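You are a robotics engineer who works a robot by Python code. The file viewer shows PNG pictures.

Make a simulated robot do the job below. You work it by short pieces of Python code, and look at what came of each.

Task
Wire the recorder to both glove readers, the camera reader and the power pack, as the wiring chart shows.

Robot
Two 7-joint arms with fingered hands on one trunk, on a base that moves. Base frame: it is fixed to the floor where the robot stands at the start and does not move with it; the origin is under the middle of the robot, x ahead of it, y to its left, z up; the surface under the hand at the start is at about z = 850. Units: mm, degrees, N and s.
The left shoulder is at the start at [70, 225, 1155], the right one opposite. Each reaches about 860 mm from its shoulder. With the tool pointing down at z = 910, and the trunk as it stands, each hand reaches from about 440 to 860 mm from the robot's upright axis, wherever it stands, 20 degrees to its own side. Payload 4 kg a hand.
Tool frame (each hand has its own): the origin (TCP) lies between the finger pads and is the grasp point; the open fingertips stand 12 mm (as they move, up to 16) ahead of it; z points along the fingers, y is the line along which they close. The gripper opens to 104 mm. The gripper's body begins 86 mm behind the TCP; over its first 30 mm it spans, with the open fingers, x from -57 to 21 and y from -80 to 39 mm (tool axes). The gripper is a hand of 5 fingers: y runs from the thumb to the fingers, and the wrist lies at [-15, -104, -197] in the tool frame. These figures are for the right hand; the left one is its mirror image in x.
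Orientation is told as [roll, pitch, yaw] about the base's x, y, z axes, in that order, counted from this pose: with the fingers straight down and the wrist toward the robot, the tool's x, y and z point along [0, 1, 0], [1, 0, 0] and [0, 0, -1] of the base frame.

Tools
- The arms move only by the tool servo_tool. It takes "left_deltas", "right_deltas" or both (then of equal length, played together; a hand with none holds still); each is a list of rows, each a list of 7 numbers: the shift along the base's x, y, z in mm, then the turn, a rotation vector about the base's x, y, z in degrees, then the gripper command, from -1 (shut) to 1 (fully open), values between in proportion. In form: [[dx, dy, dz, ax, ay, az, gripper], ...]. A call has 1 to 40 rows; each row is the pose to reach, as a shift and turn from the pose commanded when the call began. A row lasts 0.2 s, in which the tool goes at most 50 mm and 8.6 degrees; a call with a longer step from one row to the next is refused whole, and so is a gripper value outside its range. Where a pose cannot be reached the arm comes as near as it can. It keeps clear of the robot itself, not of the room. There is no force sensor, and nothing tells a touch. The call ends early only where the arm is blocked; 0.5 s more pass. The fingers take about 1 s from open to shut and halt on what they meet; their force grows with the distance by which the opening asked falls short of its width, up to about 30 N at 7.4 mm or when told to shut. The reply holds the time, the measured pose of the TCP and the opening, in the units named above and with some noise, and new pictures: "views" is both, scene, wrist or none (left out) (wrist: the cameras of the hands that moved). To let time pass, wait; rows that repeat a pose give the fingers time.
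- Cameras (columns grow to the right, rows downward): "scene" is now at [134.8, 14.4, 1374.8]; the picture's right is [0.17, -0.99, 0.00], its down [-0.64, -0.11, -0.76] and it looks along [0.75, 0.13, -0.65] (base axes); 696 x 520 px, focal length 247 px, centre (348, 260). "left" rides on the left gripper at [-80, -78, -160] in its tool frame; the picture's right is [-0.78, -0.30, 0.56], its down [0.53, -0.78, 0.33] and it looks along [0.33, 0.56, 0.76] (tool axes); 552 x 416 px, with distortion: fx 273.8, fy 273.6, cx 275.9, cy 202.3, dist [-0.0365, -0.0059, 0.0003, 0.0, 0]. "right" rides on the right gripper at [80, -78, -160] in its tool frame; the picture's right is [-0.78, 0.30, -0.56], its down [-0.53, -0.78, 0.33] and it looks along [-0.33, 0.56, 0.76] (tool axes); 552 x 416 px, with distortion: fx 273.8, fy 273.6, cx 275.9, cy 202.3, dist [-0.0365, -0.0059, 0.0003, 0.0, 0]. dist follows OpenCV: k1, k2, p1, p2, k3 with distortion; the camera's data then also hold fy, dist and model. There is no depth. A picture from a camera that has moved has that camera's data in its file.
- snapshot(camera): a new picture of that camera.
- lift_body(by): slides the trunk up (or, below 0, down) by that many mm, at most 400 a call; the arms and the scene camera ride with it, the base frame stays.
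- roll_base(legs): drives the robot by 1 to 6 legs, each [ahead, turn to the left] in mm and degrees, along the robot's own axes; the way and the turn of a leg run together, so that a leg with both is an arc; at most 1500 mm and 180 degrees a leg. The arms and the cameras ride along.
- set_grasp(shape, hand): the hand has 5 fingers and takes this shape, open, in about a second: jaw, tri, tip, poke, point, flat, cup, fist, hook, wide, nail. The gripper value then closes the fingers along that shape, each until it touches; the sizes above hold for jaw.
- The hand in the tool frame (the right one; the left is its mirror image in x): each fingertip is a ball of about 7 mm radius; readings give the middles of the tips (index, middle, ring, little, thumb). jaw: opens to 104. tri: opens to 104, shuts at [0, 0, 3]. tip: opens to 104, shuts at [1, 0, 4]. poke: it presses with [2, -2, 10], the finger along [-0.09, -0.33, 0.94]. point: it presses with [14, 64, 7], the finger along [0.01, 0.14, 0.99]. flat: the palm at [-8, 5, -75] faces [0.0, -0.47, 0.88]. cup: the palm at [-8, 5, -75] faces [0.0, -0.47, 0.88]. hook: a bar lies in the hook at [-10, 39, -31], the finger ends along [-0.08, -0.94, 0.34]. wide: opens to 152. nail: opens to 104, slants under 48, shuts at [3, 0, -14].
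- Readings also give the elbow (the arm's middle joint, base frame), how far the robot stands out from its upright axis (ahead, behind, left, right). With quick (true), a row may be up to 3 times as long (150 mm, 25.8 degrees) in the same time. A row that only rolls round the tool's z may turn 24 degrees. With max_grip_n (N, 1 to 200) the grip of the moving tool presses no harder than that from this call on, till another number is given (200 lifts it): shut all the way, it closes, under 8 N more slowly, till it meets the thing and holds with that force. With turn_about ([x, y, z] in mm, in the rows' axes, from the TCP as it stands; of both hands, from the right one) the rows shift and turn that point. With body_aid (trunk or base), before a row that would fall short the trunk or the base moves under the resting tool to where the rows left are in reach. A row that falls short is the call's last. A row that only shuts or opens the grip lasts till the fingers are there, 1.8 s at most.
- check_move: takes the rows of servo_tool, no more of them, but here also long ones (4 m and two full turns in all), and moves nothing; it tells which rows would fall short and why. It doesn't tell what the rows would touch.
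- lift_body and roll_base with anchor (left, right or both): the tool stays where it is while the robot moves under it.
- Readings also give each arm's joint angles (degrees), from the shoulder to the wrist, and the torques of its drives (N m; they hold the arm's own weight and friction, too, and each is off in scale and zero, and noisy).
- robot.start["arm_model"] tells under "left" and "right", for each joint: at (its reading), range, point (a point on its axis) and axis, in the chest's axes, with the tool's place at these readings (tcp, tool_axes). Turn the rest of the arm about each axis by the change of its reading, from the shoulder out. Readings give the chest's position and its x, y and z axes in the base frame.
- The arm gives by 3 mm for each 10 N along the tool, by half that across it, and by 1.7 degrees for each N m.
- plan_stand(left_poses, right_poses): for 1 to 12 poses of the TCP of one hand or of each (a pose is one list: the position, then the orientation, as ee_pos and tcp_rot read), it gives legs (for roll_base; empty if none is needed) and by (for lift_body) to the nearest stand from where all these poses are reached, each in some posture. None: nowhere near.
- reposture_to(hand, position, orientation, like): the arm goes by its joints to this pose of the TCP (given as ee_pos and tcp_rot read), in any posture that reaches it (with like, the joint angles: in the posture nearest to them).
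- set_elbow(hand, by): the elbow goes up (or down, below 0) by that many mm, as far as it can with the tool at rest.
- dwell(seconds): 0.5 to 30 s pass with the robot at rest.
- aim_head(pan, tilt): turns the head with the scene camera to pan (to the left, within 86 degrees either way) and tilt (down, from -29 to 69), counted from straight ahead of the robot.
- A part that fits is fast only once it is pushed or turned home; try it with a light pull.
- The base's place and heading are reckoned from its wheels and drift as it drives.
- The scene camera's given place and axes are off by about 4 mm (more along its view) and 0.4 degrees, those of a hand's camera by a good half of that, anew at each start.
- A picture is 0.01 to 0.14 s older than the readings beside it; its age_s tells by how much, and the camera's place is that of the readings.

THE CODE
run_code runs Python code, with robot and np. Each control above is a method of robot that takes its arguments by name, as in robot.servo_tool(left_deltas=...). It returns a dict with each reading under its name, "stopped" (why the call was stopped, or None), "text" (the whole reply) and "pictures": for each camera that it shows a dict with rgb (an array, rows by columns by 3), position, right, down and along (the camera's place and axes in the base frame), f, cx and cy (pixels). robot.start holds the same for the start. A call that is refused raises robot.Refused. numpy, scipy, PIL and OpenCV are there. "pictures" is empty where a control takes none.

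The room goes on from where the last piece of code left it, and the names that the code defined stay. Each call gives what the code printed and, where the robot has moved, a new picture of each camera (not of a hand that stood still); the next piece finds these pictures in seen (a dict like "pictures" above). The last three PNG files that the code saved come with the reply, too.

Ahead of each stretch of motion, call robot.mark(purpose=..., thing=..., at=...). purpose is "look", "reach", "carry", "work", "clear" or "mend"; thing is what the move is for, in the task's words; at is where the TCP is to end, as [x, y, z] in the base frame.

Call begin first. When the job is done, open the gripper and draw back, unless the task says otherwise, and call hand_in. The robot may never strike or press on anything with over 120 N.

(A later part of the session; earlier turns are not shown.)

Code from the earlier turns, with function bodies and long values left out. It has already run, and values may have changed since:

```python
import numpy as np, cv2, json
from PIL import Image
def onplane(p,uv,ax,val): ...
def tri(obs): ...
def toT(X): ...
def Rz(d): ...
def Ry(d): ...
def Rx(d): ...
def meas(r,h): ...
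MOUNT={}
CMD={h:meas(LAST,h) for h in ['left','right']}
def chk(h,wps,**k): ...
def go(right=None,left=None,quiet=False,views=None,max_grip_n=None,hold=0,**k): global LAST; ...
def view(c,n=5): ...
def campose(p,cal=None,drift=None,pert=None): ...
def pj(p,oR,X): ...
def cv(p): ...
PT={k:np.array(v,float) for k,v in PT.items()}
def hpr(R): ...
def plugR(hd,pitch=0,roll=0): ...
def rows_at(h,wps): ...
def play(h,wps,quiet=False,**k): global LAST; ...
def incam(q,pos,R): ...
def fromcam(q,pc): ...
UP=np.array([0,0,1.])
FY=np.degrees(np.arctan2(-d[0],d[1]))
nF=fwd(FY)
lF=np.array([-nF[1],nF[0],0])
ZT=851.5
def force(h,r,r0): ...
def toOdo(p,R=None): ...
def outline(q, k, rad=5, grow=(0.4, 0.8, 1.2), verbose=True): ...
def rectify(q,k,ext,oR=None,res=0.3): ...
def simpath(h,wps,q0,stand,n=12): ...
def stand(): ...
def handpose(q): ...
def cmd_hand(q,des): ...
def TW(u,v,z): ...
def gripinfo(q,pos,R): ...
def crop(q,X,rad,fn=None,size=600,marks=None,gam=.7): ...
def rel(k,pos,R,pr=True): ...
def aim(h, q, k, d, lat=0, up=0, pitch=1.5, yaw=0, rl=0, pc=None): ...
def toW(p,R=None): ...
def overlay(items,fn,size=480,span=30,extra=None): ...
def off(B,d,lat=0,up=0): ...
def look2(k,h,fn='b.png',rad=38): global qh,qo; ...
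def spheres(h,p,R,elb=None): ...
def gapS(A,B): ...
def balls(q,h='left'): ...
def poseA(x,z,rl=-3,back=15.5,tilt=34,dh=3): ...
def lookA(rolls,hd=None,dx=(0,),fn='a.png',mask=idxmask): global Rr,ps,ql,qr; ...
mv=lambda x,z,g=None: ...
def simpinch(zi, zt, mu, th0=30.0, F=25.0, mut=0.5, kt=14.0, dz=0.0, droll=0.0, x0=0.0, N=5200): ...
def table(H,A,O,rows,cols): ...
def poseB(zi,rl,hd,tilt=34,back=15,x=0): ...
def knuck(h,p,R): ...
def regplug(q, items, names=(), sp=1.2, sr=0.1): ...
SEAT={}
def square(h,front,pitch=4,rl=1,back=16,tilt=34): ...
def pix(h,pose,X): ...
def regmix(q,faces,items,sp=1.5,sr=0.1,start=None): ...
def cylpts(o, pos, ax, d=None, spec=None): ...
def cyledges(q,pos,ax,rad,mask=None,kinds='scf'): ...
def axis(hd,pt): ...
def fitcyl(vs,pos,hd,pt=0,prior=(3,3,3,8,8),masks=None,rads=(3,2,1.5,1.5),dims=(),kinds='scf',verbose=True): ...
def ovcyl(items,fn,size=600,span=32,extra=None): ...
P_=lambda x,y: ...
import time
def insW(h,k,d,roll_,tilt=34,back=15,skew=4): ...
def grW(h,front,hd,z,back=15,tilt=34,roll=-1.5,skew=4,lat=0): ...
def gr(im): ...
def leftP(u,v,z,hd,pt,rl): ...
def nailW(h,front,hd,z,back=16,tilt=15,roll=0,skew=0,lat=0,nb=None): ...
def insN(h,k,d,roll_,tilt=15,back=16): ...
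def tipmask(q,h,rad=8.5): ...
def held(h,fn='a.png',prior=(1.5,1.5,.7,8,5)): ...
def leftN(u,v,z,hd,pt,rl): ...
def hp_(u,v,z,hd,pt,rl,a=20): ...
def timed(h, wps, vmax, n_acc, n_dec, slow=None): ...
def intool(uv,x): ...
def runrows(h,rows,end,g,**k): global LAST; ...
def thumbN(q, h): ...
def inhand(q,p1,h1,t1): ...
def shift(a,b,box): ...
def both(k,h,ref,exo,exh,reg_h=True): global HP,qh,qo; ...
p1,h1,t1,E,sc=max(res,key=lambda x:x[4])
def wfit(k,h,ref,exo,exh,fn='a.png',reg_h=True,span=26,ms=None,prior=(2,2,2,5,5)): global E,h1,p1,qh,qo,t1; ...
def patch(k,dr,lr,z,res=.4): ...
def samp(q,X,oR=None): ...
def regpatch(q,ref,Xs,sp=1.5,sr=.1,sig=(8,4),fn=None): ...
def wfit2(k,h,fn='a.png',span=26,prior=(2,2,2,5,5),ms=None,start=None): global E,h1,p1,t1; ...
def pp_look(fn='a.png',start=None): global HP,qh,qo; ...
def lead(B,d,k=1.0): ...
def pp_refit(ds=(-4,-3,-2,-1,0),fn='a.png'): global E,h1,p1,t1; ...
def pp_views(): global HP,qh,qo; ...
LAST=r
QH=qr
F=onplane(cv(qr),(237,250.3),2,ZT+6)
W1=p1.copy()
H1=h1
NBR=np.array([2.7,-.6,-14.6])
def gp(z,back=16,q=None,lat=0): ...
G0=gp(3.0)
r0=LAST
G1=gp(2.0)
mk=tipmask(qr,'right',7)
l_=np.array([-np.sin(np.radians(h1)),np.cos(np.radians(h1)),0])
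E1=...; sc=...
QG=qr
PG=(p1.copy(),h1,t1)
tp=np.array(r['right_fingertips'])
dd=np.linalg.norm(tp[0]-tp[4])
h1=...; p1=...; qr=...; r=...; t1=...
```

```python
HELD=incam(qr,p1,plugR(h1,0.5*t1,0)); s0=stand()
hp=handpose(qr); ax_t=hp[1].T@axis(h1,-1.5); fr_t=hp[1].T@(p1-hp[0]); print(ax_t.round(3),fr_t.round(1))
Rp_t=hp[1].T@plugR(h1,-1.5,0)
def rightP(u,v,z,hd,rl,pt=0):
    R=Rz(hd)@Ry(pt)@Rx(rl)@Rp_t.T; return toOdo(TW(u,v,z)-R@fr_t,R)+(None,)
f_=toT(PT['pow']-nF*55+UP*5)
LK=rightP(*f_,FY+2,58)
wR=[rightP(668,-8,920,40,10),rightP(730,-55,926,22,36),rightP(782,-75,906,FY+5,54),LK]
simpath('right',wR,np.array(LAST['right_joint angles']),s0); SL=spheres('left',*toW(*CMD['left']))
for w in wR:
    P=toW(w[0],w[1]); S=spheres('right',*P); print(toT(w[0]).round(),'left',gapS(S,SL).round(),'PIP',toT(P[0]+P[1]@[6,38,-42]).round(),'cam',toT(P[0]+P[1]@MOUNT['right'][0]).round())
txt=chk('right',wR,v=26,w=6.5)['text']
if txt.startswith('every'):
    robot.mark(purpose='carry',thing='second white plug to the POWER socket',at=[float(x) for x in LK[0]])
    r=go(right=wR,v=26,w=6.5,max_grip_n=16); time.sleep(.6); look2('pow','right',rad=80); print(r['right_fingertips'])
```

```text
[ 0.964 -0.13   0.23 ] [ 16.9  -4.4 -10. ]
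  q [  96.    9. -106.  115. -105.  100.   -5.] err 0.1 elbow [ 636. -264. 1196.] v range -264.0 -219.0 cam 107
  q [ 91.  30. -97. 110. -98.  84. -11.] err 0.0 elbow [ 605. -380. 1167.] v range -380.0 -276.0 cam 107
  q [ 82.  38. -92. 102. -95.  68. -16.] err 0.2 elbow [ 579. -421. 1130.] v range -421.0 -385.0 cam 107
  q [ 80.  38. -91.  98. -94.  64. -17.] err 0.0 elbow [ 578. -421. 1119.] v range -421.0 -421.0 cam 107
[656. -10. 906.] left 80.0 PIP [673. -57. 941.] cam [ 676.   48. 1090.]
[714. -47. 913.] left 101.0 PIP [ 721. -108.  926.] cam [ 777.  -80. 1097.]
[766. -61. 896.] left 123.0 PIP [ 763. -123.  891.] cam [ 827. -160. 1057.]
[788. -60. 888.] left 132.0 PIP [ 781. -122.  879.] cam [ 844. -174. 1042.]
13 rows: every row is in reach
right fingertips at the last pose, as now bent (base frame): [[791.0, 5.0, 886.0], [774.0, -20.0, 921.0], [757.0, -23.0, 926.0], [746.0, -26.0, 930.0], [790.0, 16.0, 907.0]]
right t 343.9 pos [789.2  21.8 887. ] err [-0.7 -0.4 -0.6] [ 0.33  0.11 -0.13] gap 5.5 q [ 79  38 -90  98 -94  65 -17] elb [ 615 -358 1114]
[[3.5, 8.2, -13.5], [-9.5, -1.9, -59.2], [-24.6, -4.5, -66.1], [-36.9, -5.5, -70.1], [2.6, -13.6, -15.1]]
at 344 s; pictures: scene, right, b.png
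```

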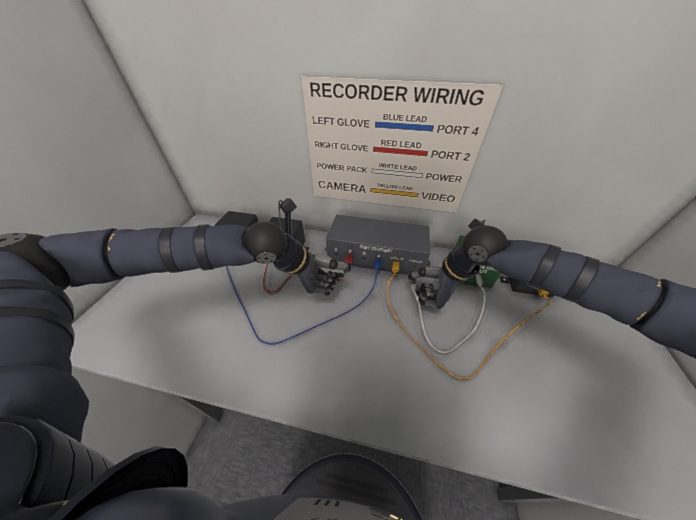

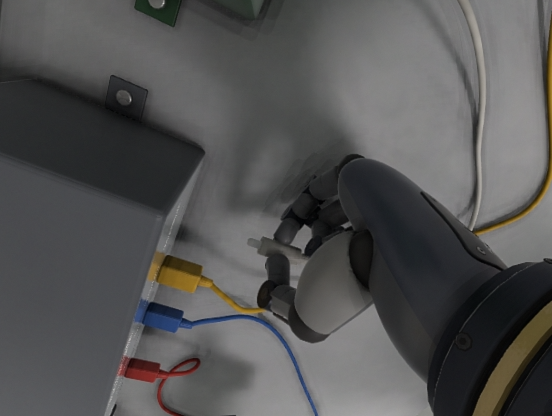

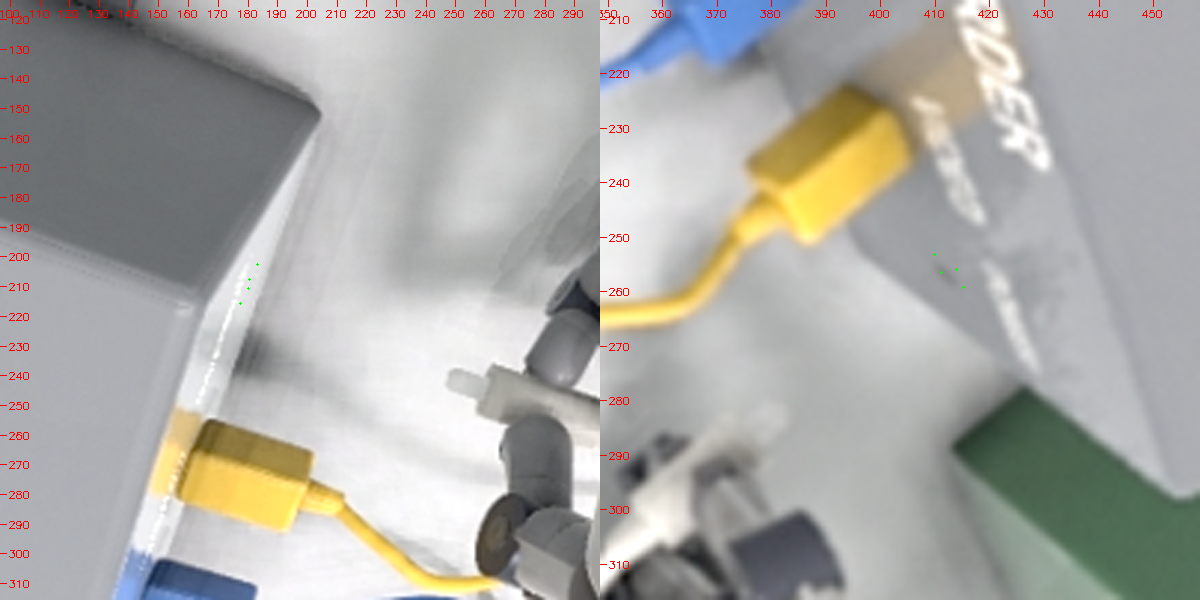

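```python
print({k:(type(v),len(v)) for k,v in SEAT.items()})
IT=[SEAT['vid'],SEAT['p4']]
QREC=QH; QREC.pop('sgn',None); regplug(QREC,IT,['pow','p3']); print('pow in ref',pj(QREC,campose(QREC),PT['pow']),outline(QREC,'pow',rad=3))
EXR=(72,-24,10,26)
qh=view('right',8); qo=view('left',8)
regplug(qh,IT); regmix(qo,[(QREC,'pow',EXR)],IT); print('pow in left',pj(qo,campose(qo),PT['pow']),outline(qo,'pow',rad=2))
overlay([(qh,'y',*SEAT['vid'][1:]),(qh,'b',*SEAT['p4'][1:]),(qo,'y',*SEAT['vid'][1:])],'c.png')
Image.fromarray(np.hstack([cv2.resize(np.clip(rectify(q,'pow',(72,-24,-10,26))*1.3,0,255).astype(np.uint8),None,fx=2,fy=2) for q in (QREC,qo)])).save('b.png')
HP=handpose(qh); qh['sgn']=0; qo['sgn']=0; ps,Rr=fromcam(qh,HELD); a_=hpr(Rr); rel('pow',ps,Rr)
ovcyl([(qh,ps,a_[0],a_[1]),(qo,ps,a_[0],a_[1])],'a.png',span=30,size=750)
```

```text
{'p4': (<class 'tuple'>, 3), 'vid': (<class 'tuple'>, 3), 'RG': (<class 'tuple'>, 3), 'PP': (<class 'tuple'>, 3)}
pow pred [186.53  25.05] shift [-0.55  1.15] score 21.6 g 0.4
p3 pred [19.39 46.74] shift [-0.1  1.6] score 29.7 g 0.8
pert [ 0.13 -0.61  1.41  0.04  0.04 -0.  ] [97, 85]
pow pred [185.96  26.21] shift [ 0.05 -0.  ] score 21.6 g 0.4
pow in ref [[185.959  26.207]] [186.009  26.207]
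pert [ 1.   -0.38 -0.21 -0.08 -0.03 -0.  ] [70, 63]
pert [ 0.43  0.53  0.7   0.08 -0.07 -0.08] corr [np.float32(0.89)] [97, 83]
pow pred [412.02 256.45] shift [-0.15  0.25] score 1.5 g 0.8
pow in left [[412.025 256.447]] [411.875 256.697]
front [-53.79   0.72   3.58] tip [-44.79   0.96   3.6 ] yaw/pitch/roll [ 1.6 -0.2 58.3]
at 344 s; pictures: c.png, b.png, a.png
```

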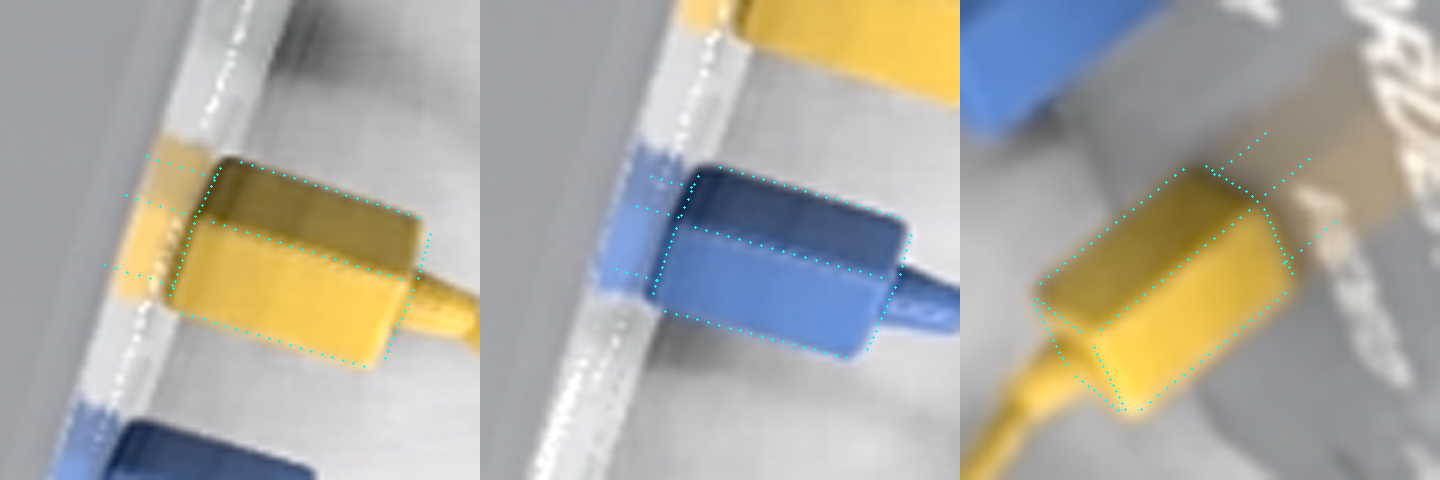

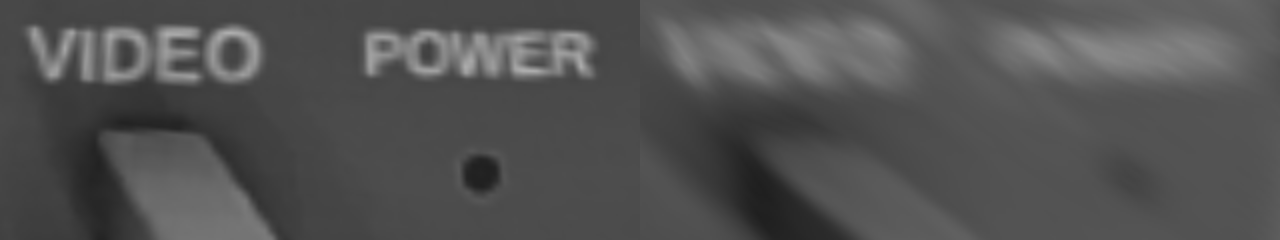

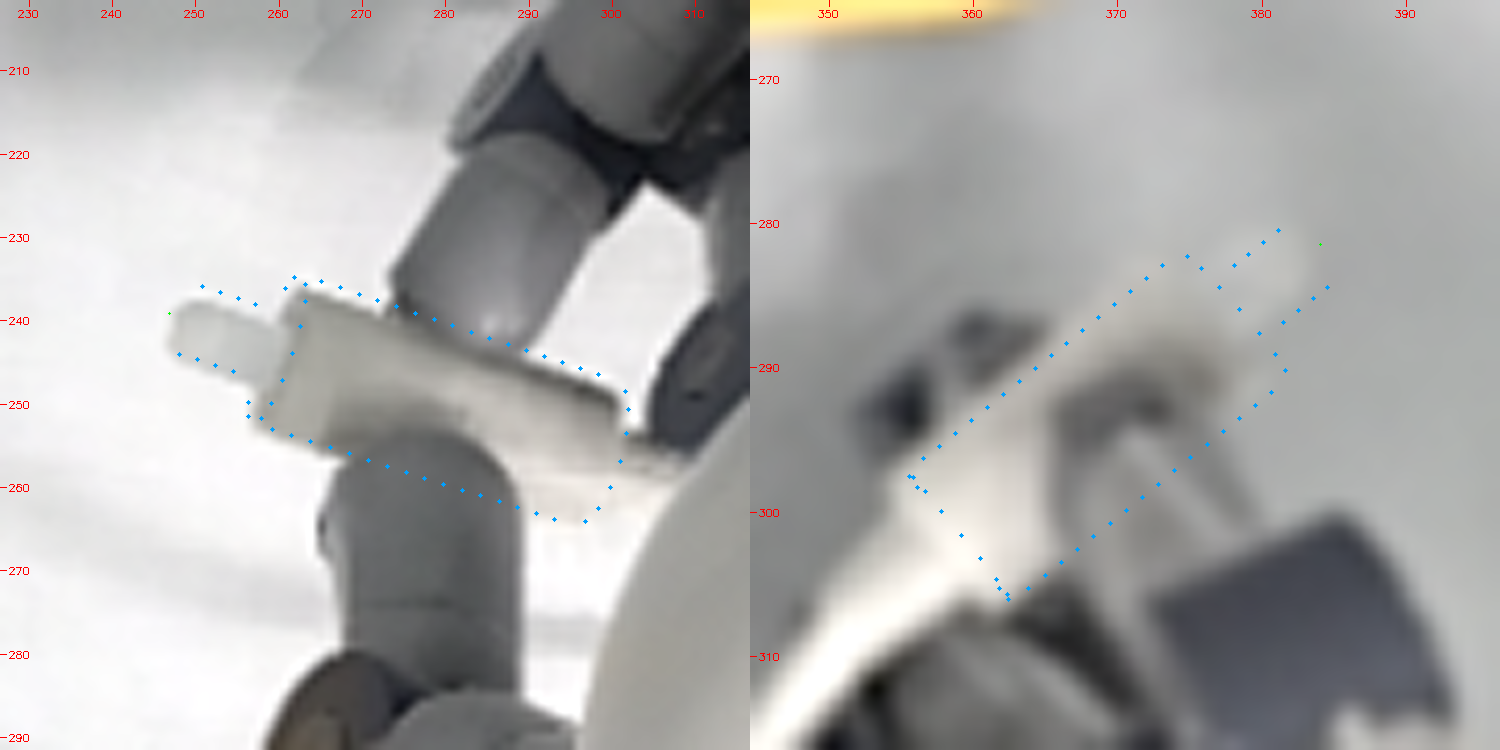

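```python
qh['sgn']=1; qo['sgn']=-1
wfit2('pow','right',prior=(1.5,1.5,1.5,4,4))
Rh=handpose(qh)[1]; print('plug yaw/pitch fix',h1-FY,t1)
```

```text
held says front [-53.79   0.72   3.58] tip [-44.79   0.96   3.6 ] yaw/pitch/roll [ 1.6 -0.2 58.3]
score 43 front [-55.93   1.95   3.09] tip [-46.94   2.31   3.06] yaw/pitch/roll [2.3 0.2 0. ]
axis in tool [ 0.962 -0.132  0.238] back 12.5 axis minus tips middle [-0.5 -0.   2.1] d 21.9
plug yaw/pitch fix 2.304680067723049 0.1780915007241691
at 344 s; pictures: a.png
```

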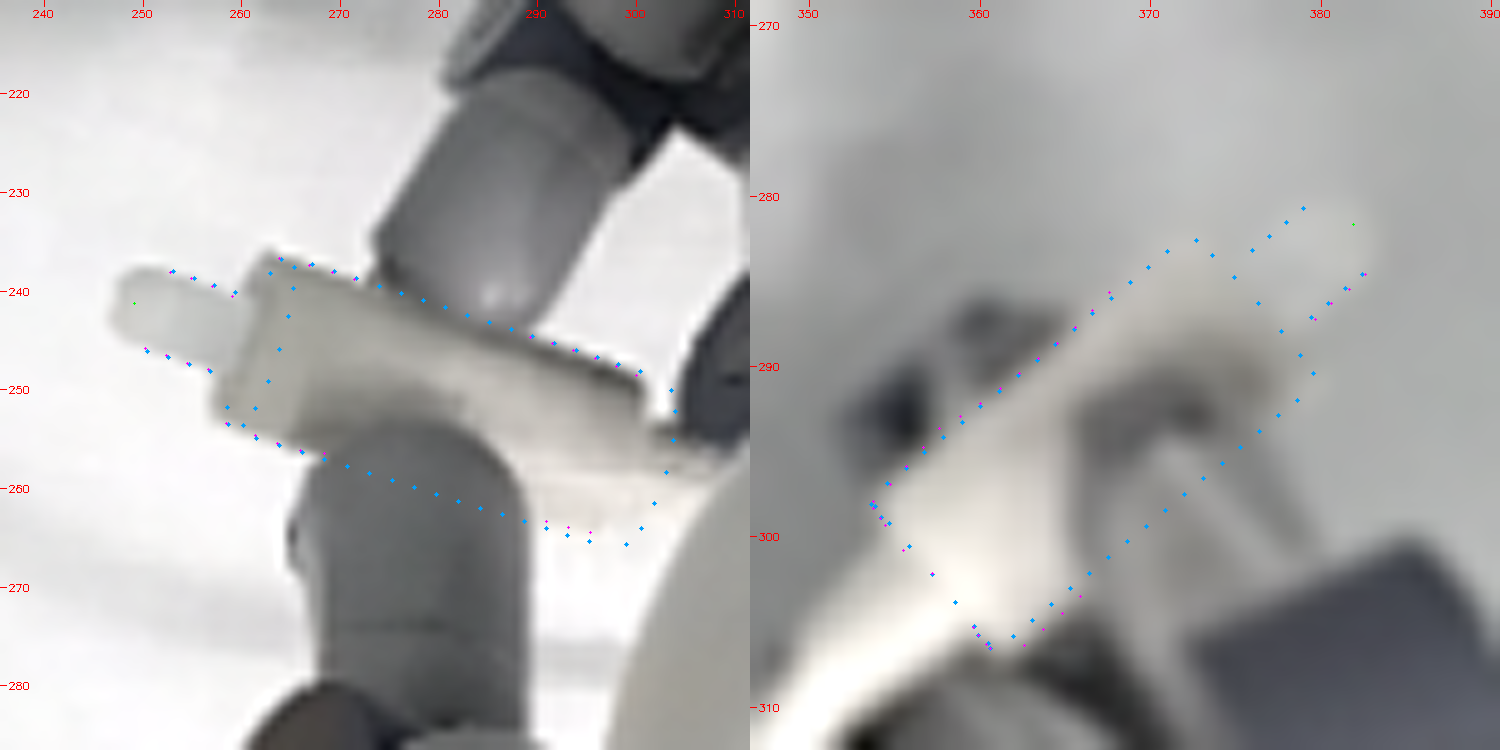

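```python
p1=p1+axis(h1,t1)*1.7; HELD=incam(qh,p1,plugR(h1,t1,0)); QLK2=(qh,qo)
A1=aim('right',qh,'pow',-5,pitch=0,yaw=.5); Am=aim('right',qh,'pow',-22,pitch=0,yaw=.5); print((A1[0]-CMD['right'][0]).round(1))
Ph=toW(*aim('right',qh,'pow',9,pitch=0,yaw=.5)[:2]); F_=np.array([nF,lF,UP])
for nm,X,rad in (('DIP',[4,25,-26],8),('PIP',[6,38,-42],9),('MCP',[8,32,-72],10.5),('body',[24,0,-90],0),('thumbIP',[2.6,-29,-20],10)): print(nm,(F_@(Ph[0]+Ph[1]@X-PT['pow'])).round(),rad)
robot.mark(purpose='carry',thing='second white plug to the POWER socket',at=[float(x) for x in A1[0]])
r=go(right=[Am,A1],v=12); time.sleep(.5); r_free=r
def pw_views():
    global qh,qo,HP
    qh=view('right',6); qo=view('left',8); regplug(qh,IT); regmix(qo,[(QREC,'pow',EXR)],IT); HP=handpose(qh); qh['sgn']=1; qo['sgn']=-1
pw_views(); wfit2('pow','right',prior=(1,1.5,1.5,4,4))
```

```text
[40.5  2.6 -3.1]
DIP [-21. -27. -14.] 8
PIP [-24. -47. -16.] 9
MCP [-28. -69.   5.] 10.5
body [-13. -71.  42.] 0
thumbIP [-14.   7.  28.] 10
right t 345.3 pos [830.5  24.8 885. ] err [0.1 0.  0.5] [ 0.2   0.19 -0.19] gap 5.5 q [ 79  35 -89  88 -92  66 -22] elb [ 626 -341 1110]
pert [-0.75  0.36 -0.62 -0.03  0.01 -0.  ] [42, 39]
pert [ 0.34  0.18  0.41  0.1  -0.12 -0.07] corr [np.float32(0.82)] [95, 83]
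held says front [-16.49  -0.63   1.66] tip [-7.49 -0.53  1.62] yaw/pitch/roll [ 0.6  0.2 -0.3]
score 38 front [-17.09  -0.09   0.88] tip [-8.09  0.05  0.79] yaw/pitch/roll [0.9 0.6 0. ]
axis in tool [ 0.961 -0.13   0.245] back 13.6 axis minus tips middle [-0.7  0.3  2.9] d 21.9
at 345 s; pictures: scene, right, a.png
```

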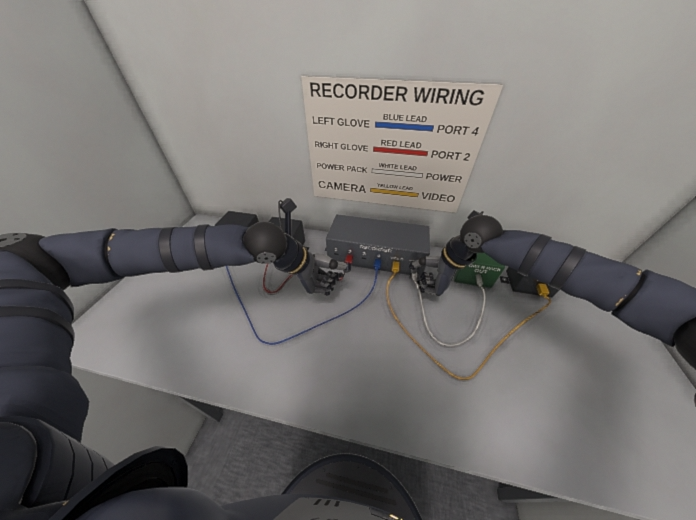

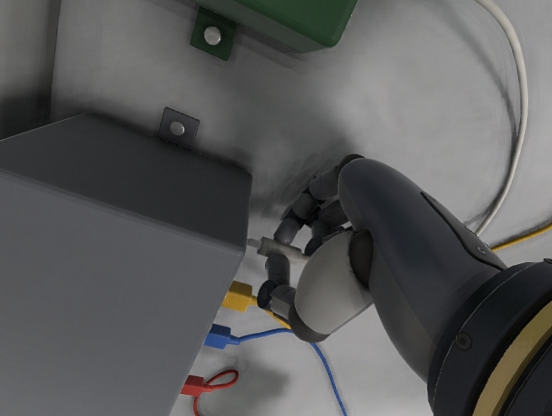

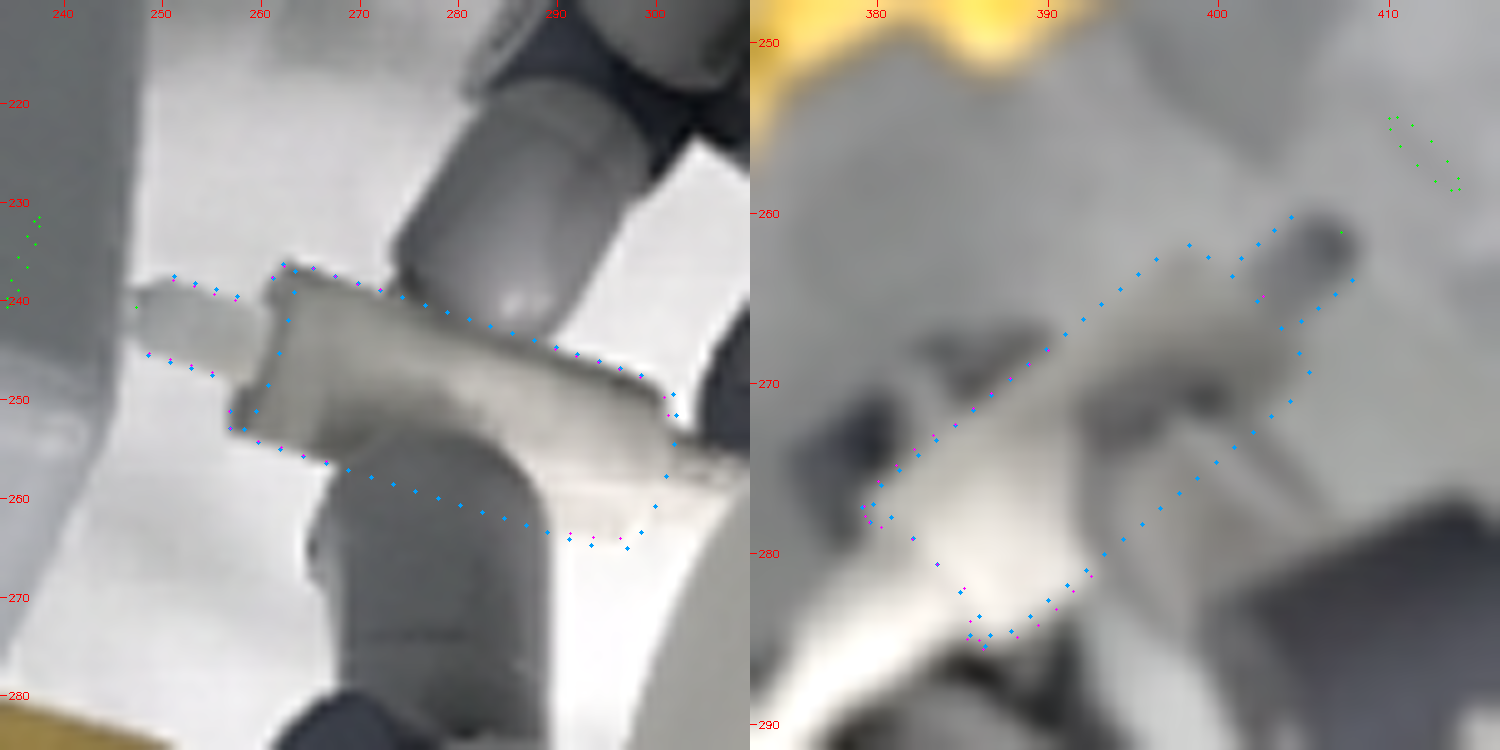

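```python
QL2=QLK2[0]; tab=onplane(cv(QL2),(124,97),2,ZT+4); tb=F_@(tab-PT['pow']); print('screw',tb.round(1))
cn=onplane(cv(QL2),(159,217),2,935); cb=F_@(cn-PT['pow']); print('corner',cb.round(1))
XS2=[patch('pow',(2,45),(cb[1]-12,cb[1]+12),43),patch('pow',(tb[0]-16,tb[0]+16),(tb[1]-16,tb[1]+8),tb[2])]
pa=qh['pert'].copy(); print(pj(qh,campose(qh),PT['pow']).round(2)); regpatch(qh,QL2,XS2); print(pj(qh,campose(qh),PT['pow']).round(2)); qh['pert']=(qh['pert']+pa)/2; HP=handpose(qh)
wfit2('pow','right',prior=(1,1.5,1.5,4,4),start=(p1,plugR(h1,t1,0)))
```

```text
screw [ 60.5 -42.1 -36.5]
corner [  4.9 -20.9  43. ]
[[235.85 236.13]]
pert [-0.98  0.21 -1.02  0.1  -0.12  0.09] corr [np.float32(0.99), np.float32(0.98)]
[[235.8  236.14]]
held says front [-17.09  -0.09   0.88] tip [-8.09  0.05  0.79] yaw/pitch/roll [0.9 0.6 0. ]
score 39 front [-16.9    0.59  -0.16] tip [-7.93  1.12 -0.75] yaw/pitch/roll [3.4 3.8 0. ]
axis in tool [ 0.945 -0.104  0.31 ] back 14.1 axis minus tips middle [-0.9  0.4  2.9] d 21.9
at 345 s; pictures: a.png
```

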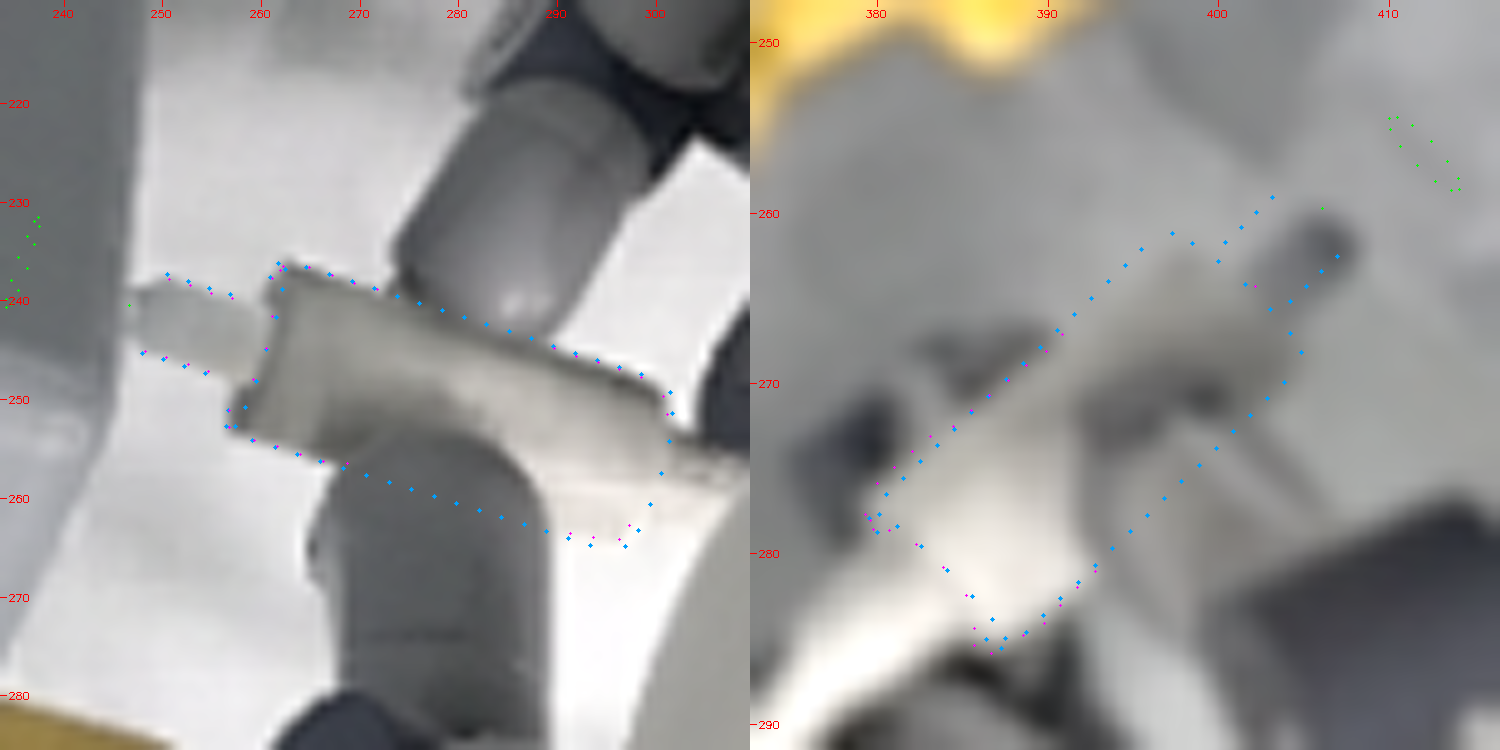

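```python
g=qo['rgbf'].mean(2); sub=g[257:268,401:412]; w=np.clip(np.percentile(sub,70)-sub,0,None)**2; yy,xx=np.mgrid[257:268,401:412]; cL=((w*xx).sum()/w.sum(),(w*yy).sum()/w.sum()); print(cL)
for uvR,uvL in (((250.2,241.5),cL),((253.5,242.4),(404.5,263.7))):
    X,e=tri([(cv(qh),uvR),(cv(qo),uvL)]); print((F_@(X-PT['pow'])).round(2),e)
X,e=tri([(cv(qh),(297.5,256.2)),(cv(qo),(383.2,281.3))]); print('rear',(F_@(X-PT['pow'])).round(2),e)
```

```text
(np.float64(404.95717887214823), np.float64(263.30533489422004))
[-10.88  -0.3    0.76] [array([1.3, 0.1]), array([ 0.5, -0.5])]
[-12.4   -0.33   0.94] [array([0.1, 0. ]), array([ 0., -0.])]
rear [-44.64  -0.97   1.15] [array([0.3, 0. ]), array([ 0.1, -0.2])]
at 345 s; pictures: none, as the robot has not moved
```

```python
pn=PT['pow']+nF*-16.7+lF*-.4+UP*.95; HELD=incam(qh,pn,plugR(FY+1.2,.4,0)); QAIM2=(qh,qo)
B0=(CMD['right'][0].copy(),CMD['right'][1].copy()); B0=off(B0,0,.25,-.95)[:2]
robot.mark(purpose='work',thing='second white plug into the POWER socket',at=[float(x) for x in off(B0,17)[0]])
r=play('right',[off(B0,2.5),off(B0,5.5),off(B0,8.5),off(B0,11),off(B0,13.3)]); print(force('right',r,r_free)); time.sleep(.5)
def pw_views():
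    global qh,qo,HP
    qh=view('right',6); qo=view('left',8); regpatch(qh,QL2,XS2); regmix(qo,[(QREC,'pow',(72,10,10,26))],IT); HP=handpose(qh); qh['sgn']=1; qo['sgn']=-1
def pw_show(fn='a.png'):
    ps,Rr=fromcam(qh,HELD); a_=hpr(Rr); print('held says',end=' '); rel('pow',ps,Rr)
    an=np.linspace(0,2*np.pi,12,endpoint=False); ring=PT['pow']+3.15*(np.cos(an)[:,None]*lF+np.sin(an)[:,None]*UP)
    ovcyl([(qh,ps,a_[0],a_[1]),(qo,ps,a_[0],a_[1])],fn,span=26,size=750,extra=ring)
pw_views(); pw_show()
```

```text
right t 346.8 pos [840.   26.3 882.9] err [-3.6 -0.1 -0.6] [-0.1   0.23 -0.09] gap 5.5 q [ 79  33 -89  85 -92  66 -24] elb [ 628 -330 1111] tips [3.5, 8.2, -13.5] [1.8, -12.7, -15.0] tq [19.38, 1.66, 7.82, 1.16, -0.45, -1.19, -0.12]
[4.4 0.2 0.5]
pert [ 0.43  0.14 -2.5   0.05 -0.06  0.07] corr [np.float32(0.98), np.float32(0.97)]
pert [ 0.68 -0.52  0.09  0.14 -0.12 -0.09] corr [np.float32(0.84)] [95, 86]
held says front [-5.    0.79 -2.19] tip [ 4.    0.96 -2.24] yaw/pitch/roll [1.1 0.3 0. ]
at 347 s; pictures: scene, right, a.png
```

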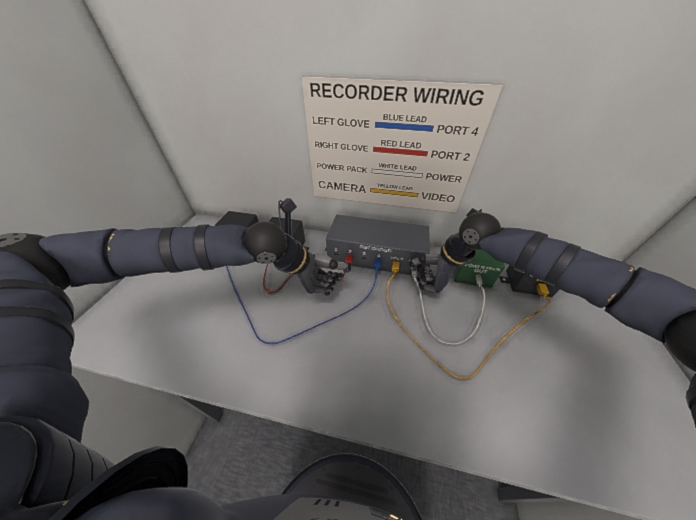

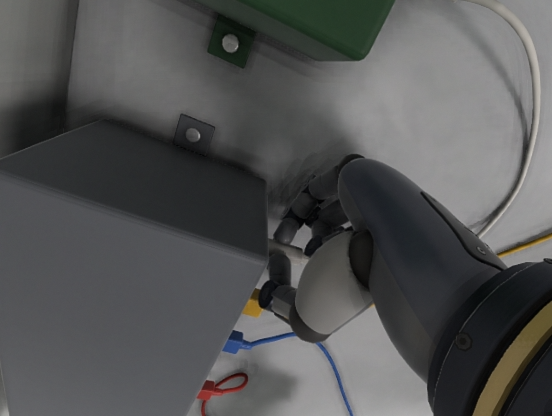

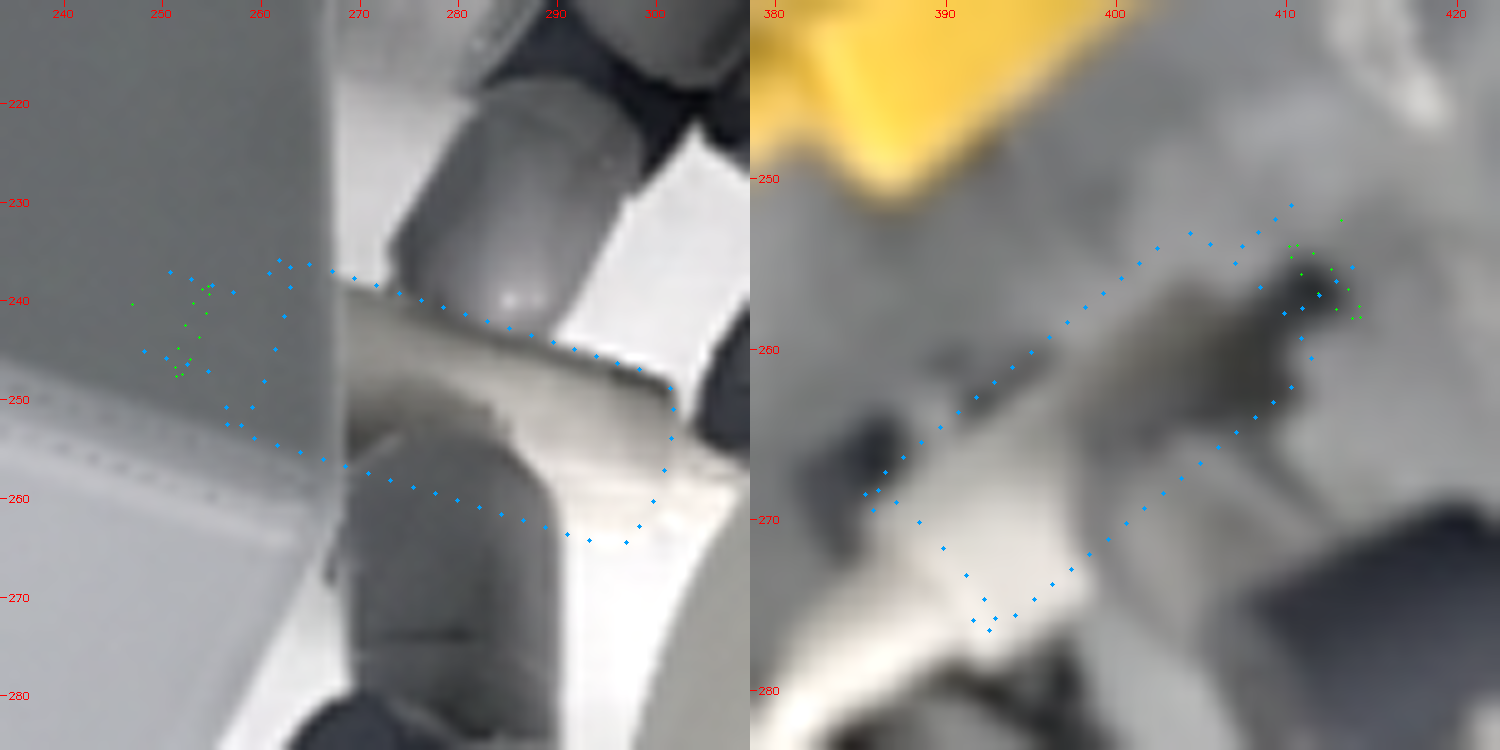

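```python
B1=off(B0,13.3)[:2]
def leadR(B,d,k=.85): return off(B,d,.2*d*k,.08*d*k)
r=play('right',[leadR(B1,2.5),leadR(B1,5),leadR(B1,7.5),leadR(B1,10),leadR(B1,12.5),leadR(B1,15)],max_grip_n=22); print(force('right',r,r_free)); time.sleep(.4)
pw_views()
def pw_refit(ds=(-3,-2,-1,0,1),fn='a.png'):
    global p1,h1,t1,E
    m=tipmask(qh,'right',7); oR=campose(qh); poly=pj(qh,oR,np.array([PT['pow']+nF*a+lF*b+UP*c for a in (-1,60) for b in (-26,100) for c in (-40,43)])); cv2.fillConvexPoly(m,cv2.convexHull(poly.astype(np.int32)),1); ms=[m,thumbN(qo,'right')]
    res=[fitcyl([qh,qo],PT['pow']+nF*d,FY,0,prior=(1.5,.4,.4,3,3),masks=ms,rads=(1.5,1.2,1),kinds='scf',verbose=False) for d in ds]
    for x in res: print(round(x[4]),end=' '); rel('pow',x[0],plugR(x[1],x[2],0))
    p1,h1,t1,E,sc=max(res,key=lambda x:x[4]); inhand(qh,p1,h1,t1); ovcyl([(qh,p1,h1,t1,E[0]),(qo,p1,h1,t1,E[1])],fn,span=26,size=750)
pw_refit()
```

```text
right t 348.3 pos [848.7  29.  883.4] err [-9.5 -1.4 -1.2] [-0.06  0.5  -0.17] gap 5.0 q [ 79  32 -88  82 -91  66 -26] elb [ 635 -324 1109] tips [3.7, 9.2, -13.6] [0.2, -11.2, -15.3] tq [24.26, 1.3, 10.81, -1.15, -1.6, -3.12, 0.07]
[14.1  2.4  3.4]
pert [-0.69 -0.49 -2.26  0.13 -0.14  0.14] corr [np.float32(0.97), np.float32(0.94)]
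pert [-0.07 -0.87  0.81  0.17 -0.09 -0.1 ] corr [np.float32(0.79)] [96, 87]
22 front [-4.09  0.11 -0.49] tip [4.89 0.2  0.06] yaw/pitch/roll [ 0.6 -3.5  0. ]
22 front [-0.66 -0.01 -0.15] tip [8.31 0.01 0.49] yaw/pitch/roll [ 0.1 -4.1  0. ]
23 front [-0.45  0.06 -0.13] tip [8.53 0.1  0.53] yaw/pitch/roll [ 0.2 -4.2  0. ]
20 front [ 0.26  0.06 -0.3 ] tip [9.24 0.09 0.27] yaw/pitch/roll [ 0.2 -3.6  0. ]
18 front [ 0.91  0.05 -0.32] tip [9.89 0.08 0.22] yaw/pitch/roll [ 0.2 -3.5  0. ]
axis in tool [ 0.963 -0.193  0.189] back 11.6 axis minus tips middle [-0.4 -0.9  0.8] d 20.8
at 348 s; pictures: scene, right, a.png
```

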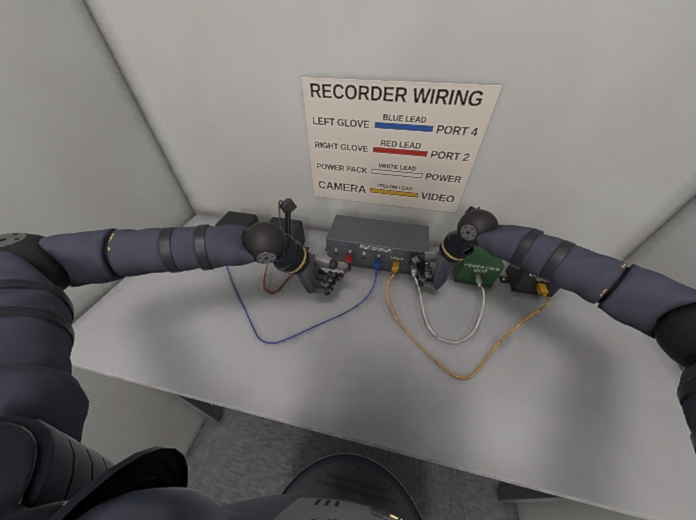

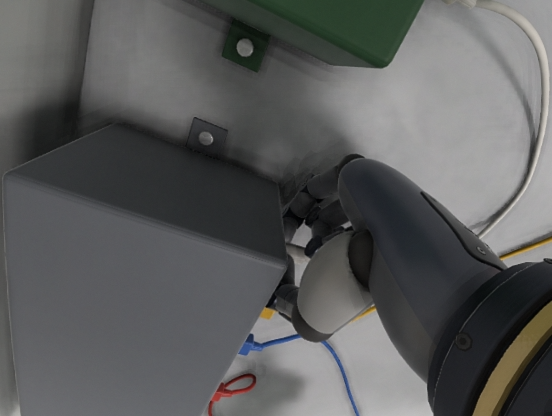

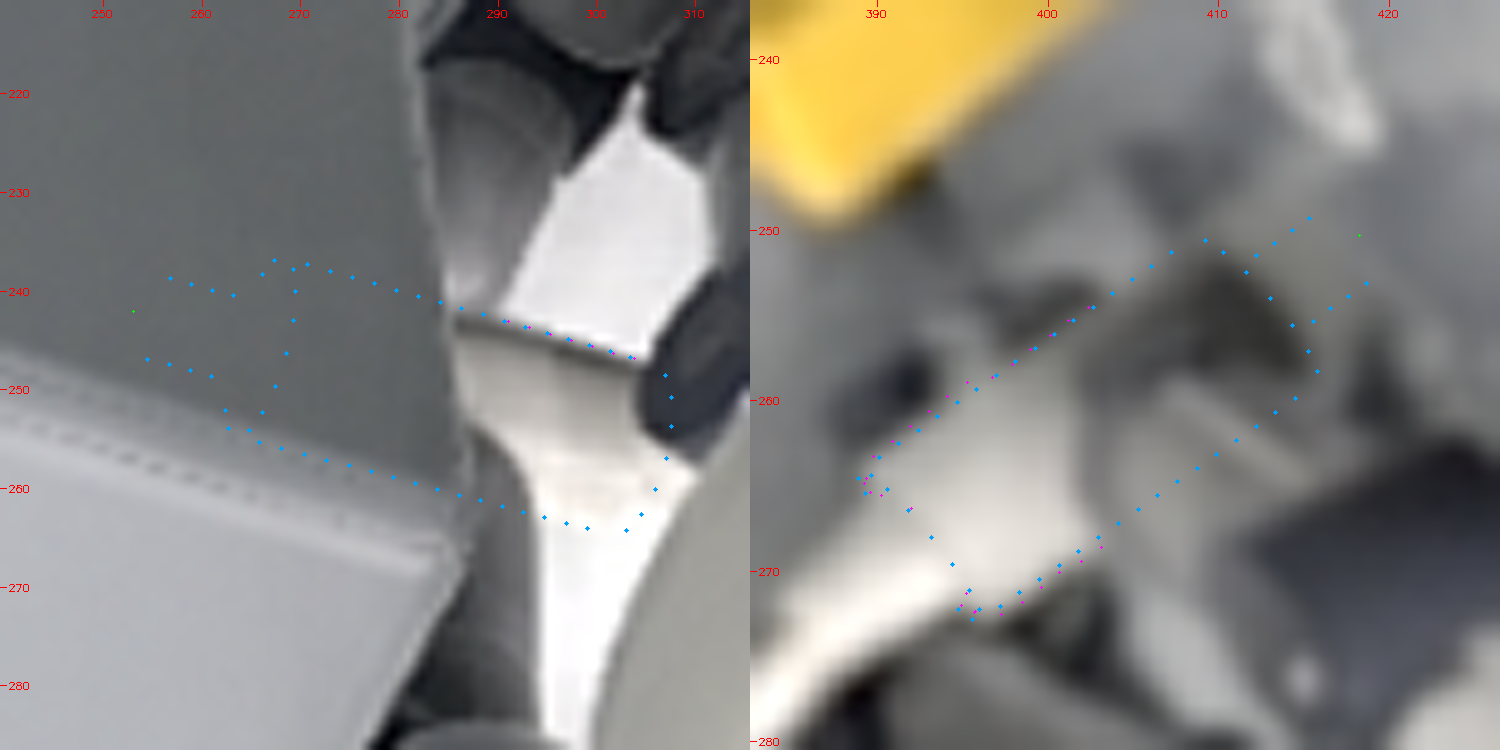

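```python
B2=leadR(B1,15)[:2]
r=play('right',[off(B2,1.5,.2,.8),off(B2,3,.4,1.6)]); print(force('right',r,r_free)); time.sleep(.3); qo_push=view('left',6)
robot.mark(purpose='work',thing='white plug at POWER: light pull to check it',at=[float(x) for x in off(B0,13)[0]])
r=play('right',[off(B0,26,1.9,1.8),off(B0,21,.8,1),off(B0,16.5,0,.3),off(B0,13,-.3,0)]); print(force('right',r,r_free)); time.sleep(.4)
pw_views(); pw_refit()
regmix(qo_push,[(QREC,'pow',(72,10,10,26))],IT); Image.fromarray(np.hstack([crop(q,PT['pow']-nF*14,22,size=600,marks=np.array([PT['pow']-nF*28+UP*6,PT['pow']-nF*28-UP*6])) for q in (qo_push,qo)])).save('b.png')
```

```text
right t 349.1 pos [851.   29.3 884.1] err [-10.2  -1.8  -2.1] [-0.05  0.55 -0.19] gap 5.0 q [ 79  31 -88  81 -90  66 -26] elb [ 634 -319 1111] tips [3.7, 9.2, -13.6] [0.2, -11.2, -15.3] tq [25.76, 1.14, 11.76, -2.76, -2.08, -3.87, 0.07]
[18.3  3.4  3.8]
right t 350.3 pos [846.3  27.  884.7] err [3.  1.  1.2] [ 0.06 -0.07 -0.21] gap 3.9 q [ 79  33 -88  84 -92  66 -24] elb [ 630 -330 1112] tips [3.7, 7.8, -12.5] [1.1, -12.0, -15.0] tq [15.43, 0.58, 4.36, 4.26, 1.25, 1.43, -0.36]
[-10.   -3.9  -0.2]
pert [ 0.18  0.65 -2.02  0.06 -0.1   0.07] corr [np.float32(0.98), np.float32(0.95)]
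pert [ 0.18  0.02  0.53  0.15 -0.06 -0.03] corr [np.float32(0.77)] [95, 82]
23 front [-1.91 -0.06  0.04] tip [ 7.09 -0.11 -0.07] yaw/pitch/roll [-0.3  0.7  0. ]
23 front [-1.89  0.01  0.05] tip [ 7.11 -0.01 -0.06] yaw/pitch/roll [-0.1  0.7  0. ]
23 front [-1.84  0.08  0.06] tip [ 7.16  0.09 -0.03] yaw/pitch/roll [0.1 0.6 0. ]
23 front [-1.79  0.15  0.1 ] tip [7.21 0.2  0.01] yaw/pitch/roll [0.3 0.6 0. ]
18 front [1.05 0.02 0.05] tip [10.05  0.   -0.  ] yaw/pitch/roll [-0.1  0.3  0. ]
axis in tool [ 0.964 -0.117  0.24 ] back 11.6 axis minus tips middle [-0.3 -1.1  0.5] d 20.1
pert [ 0.34 -1.59  1.2   0.16 -0.11 -0.14] corr [np.float32(0.79)] [95, 85]
at 350 s; pictures: scene, right, a.png, b.png
```

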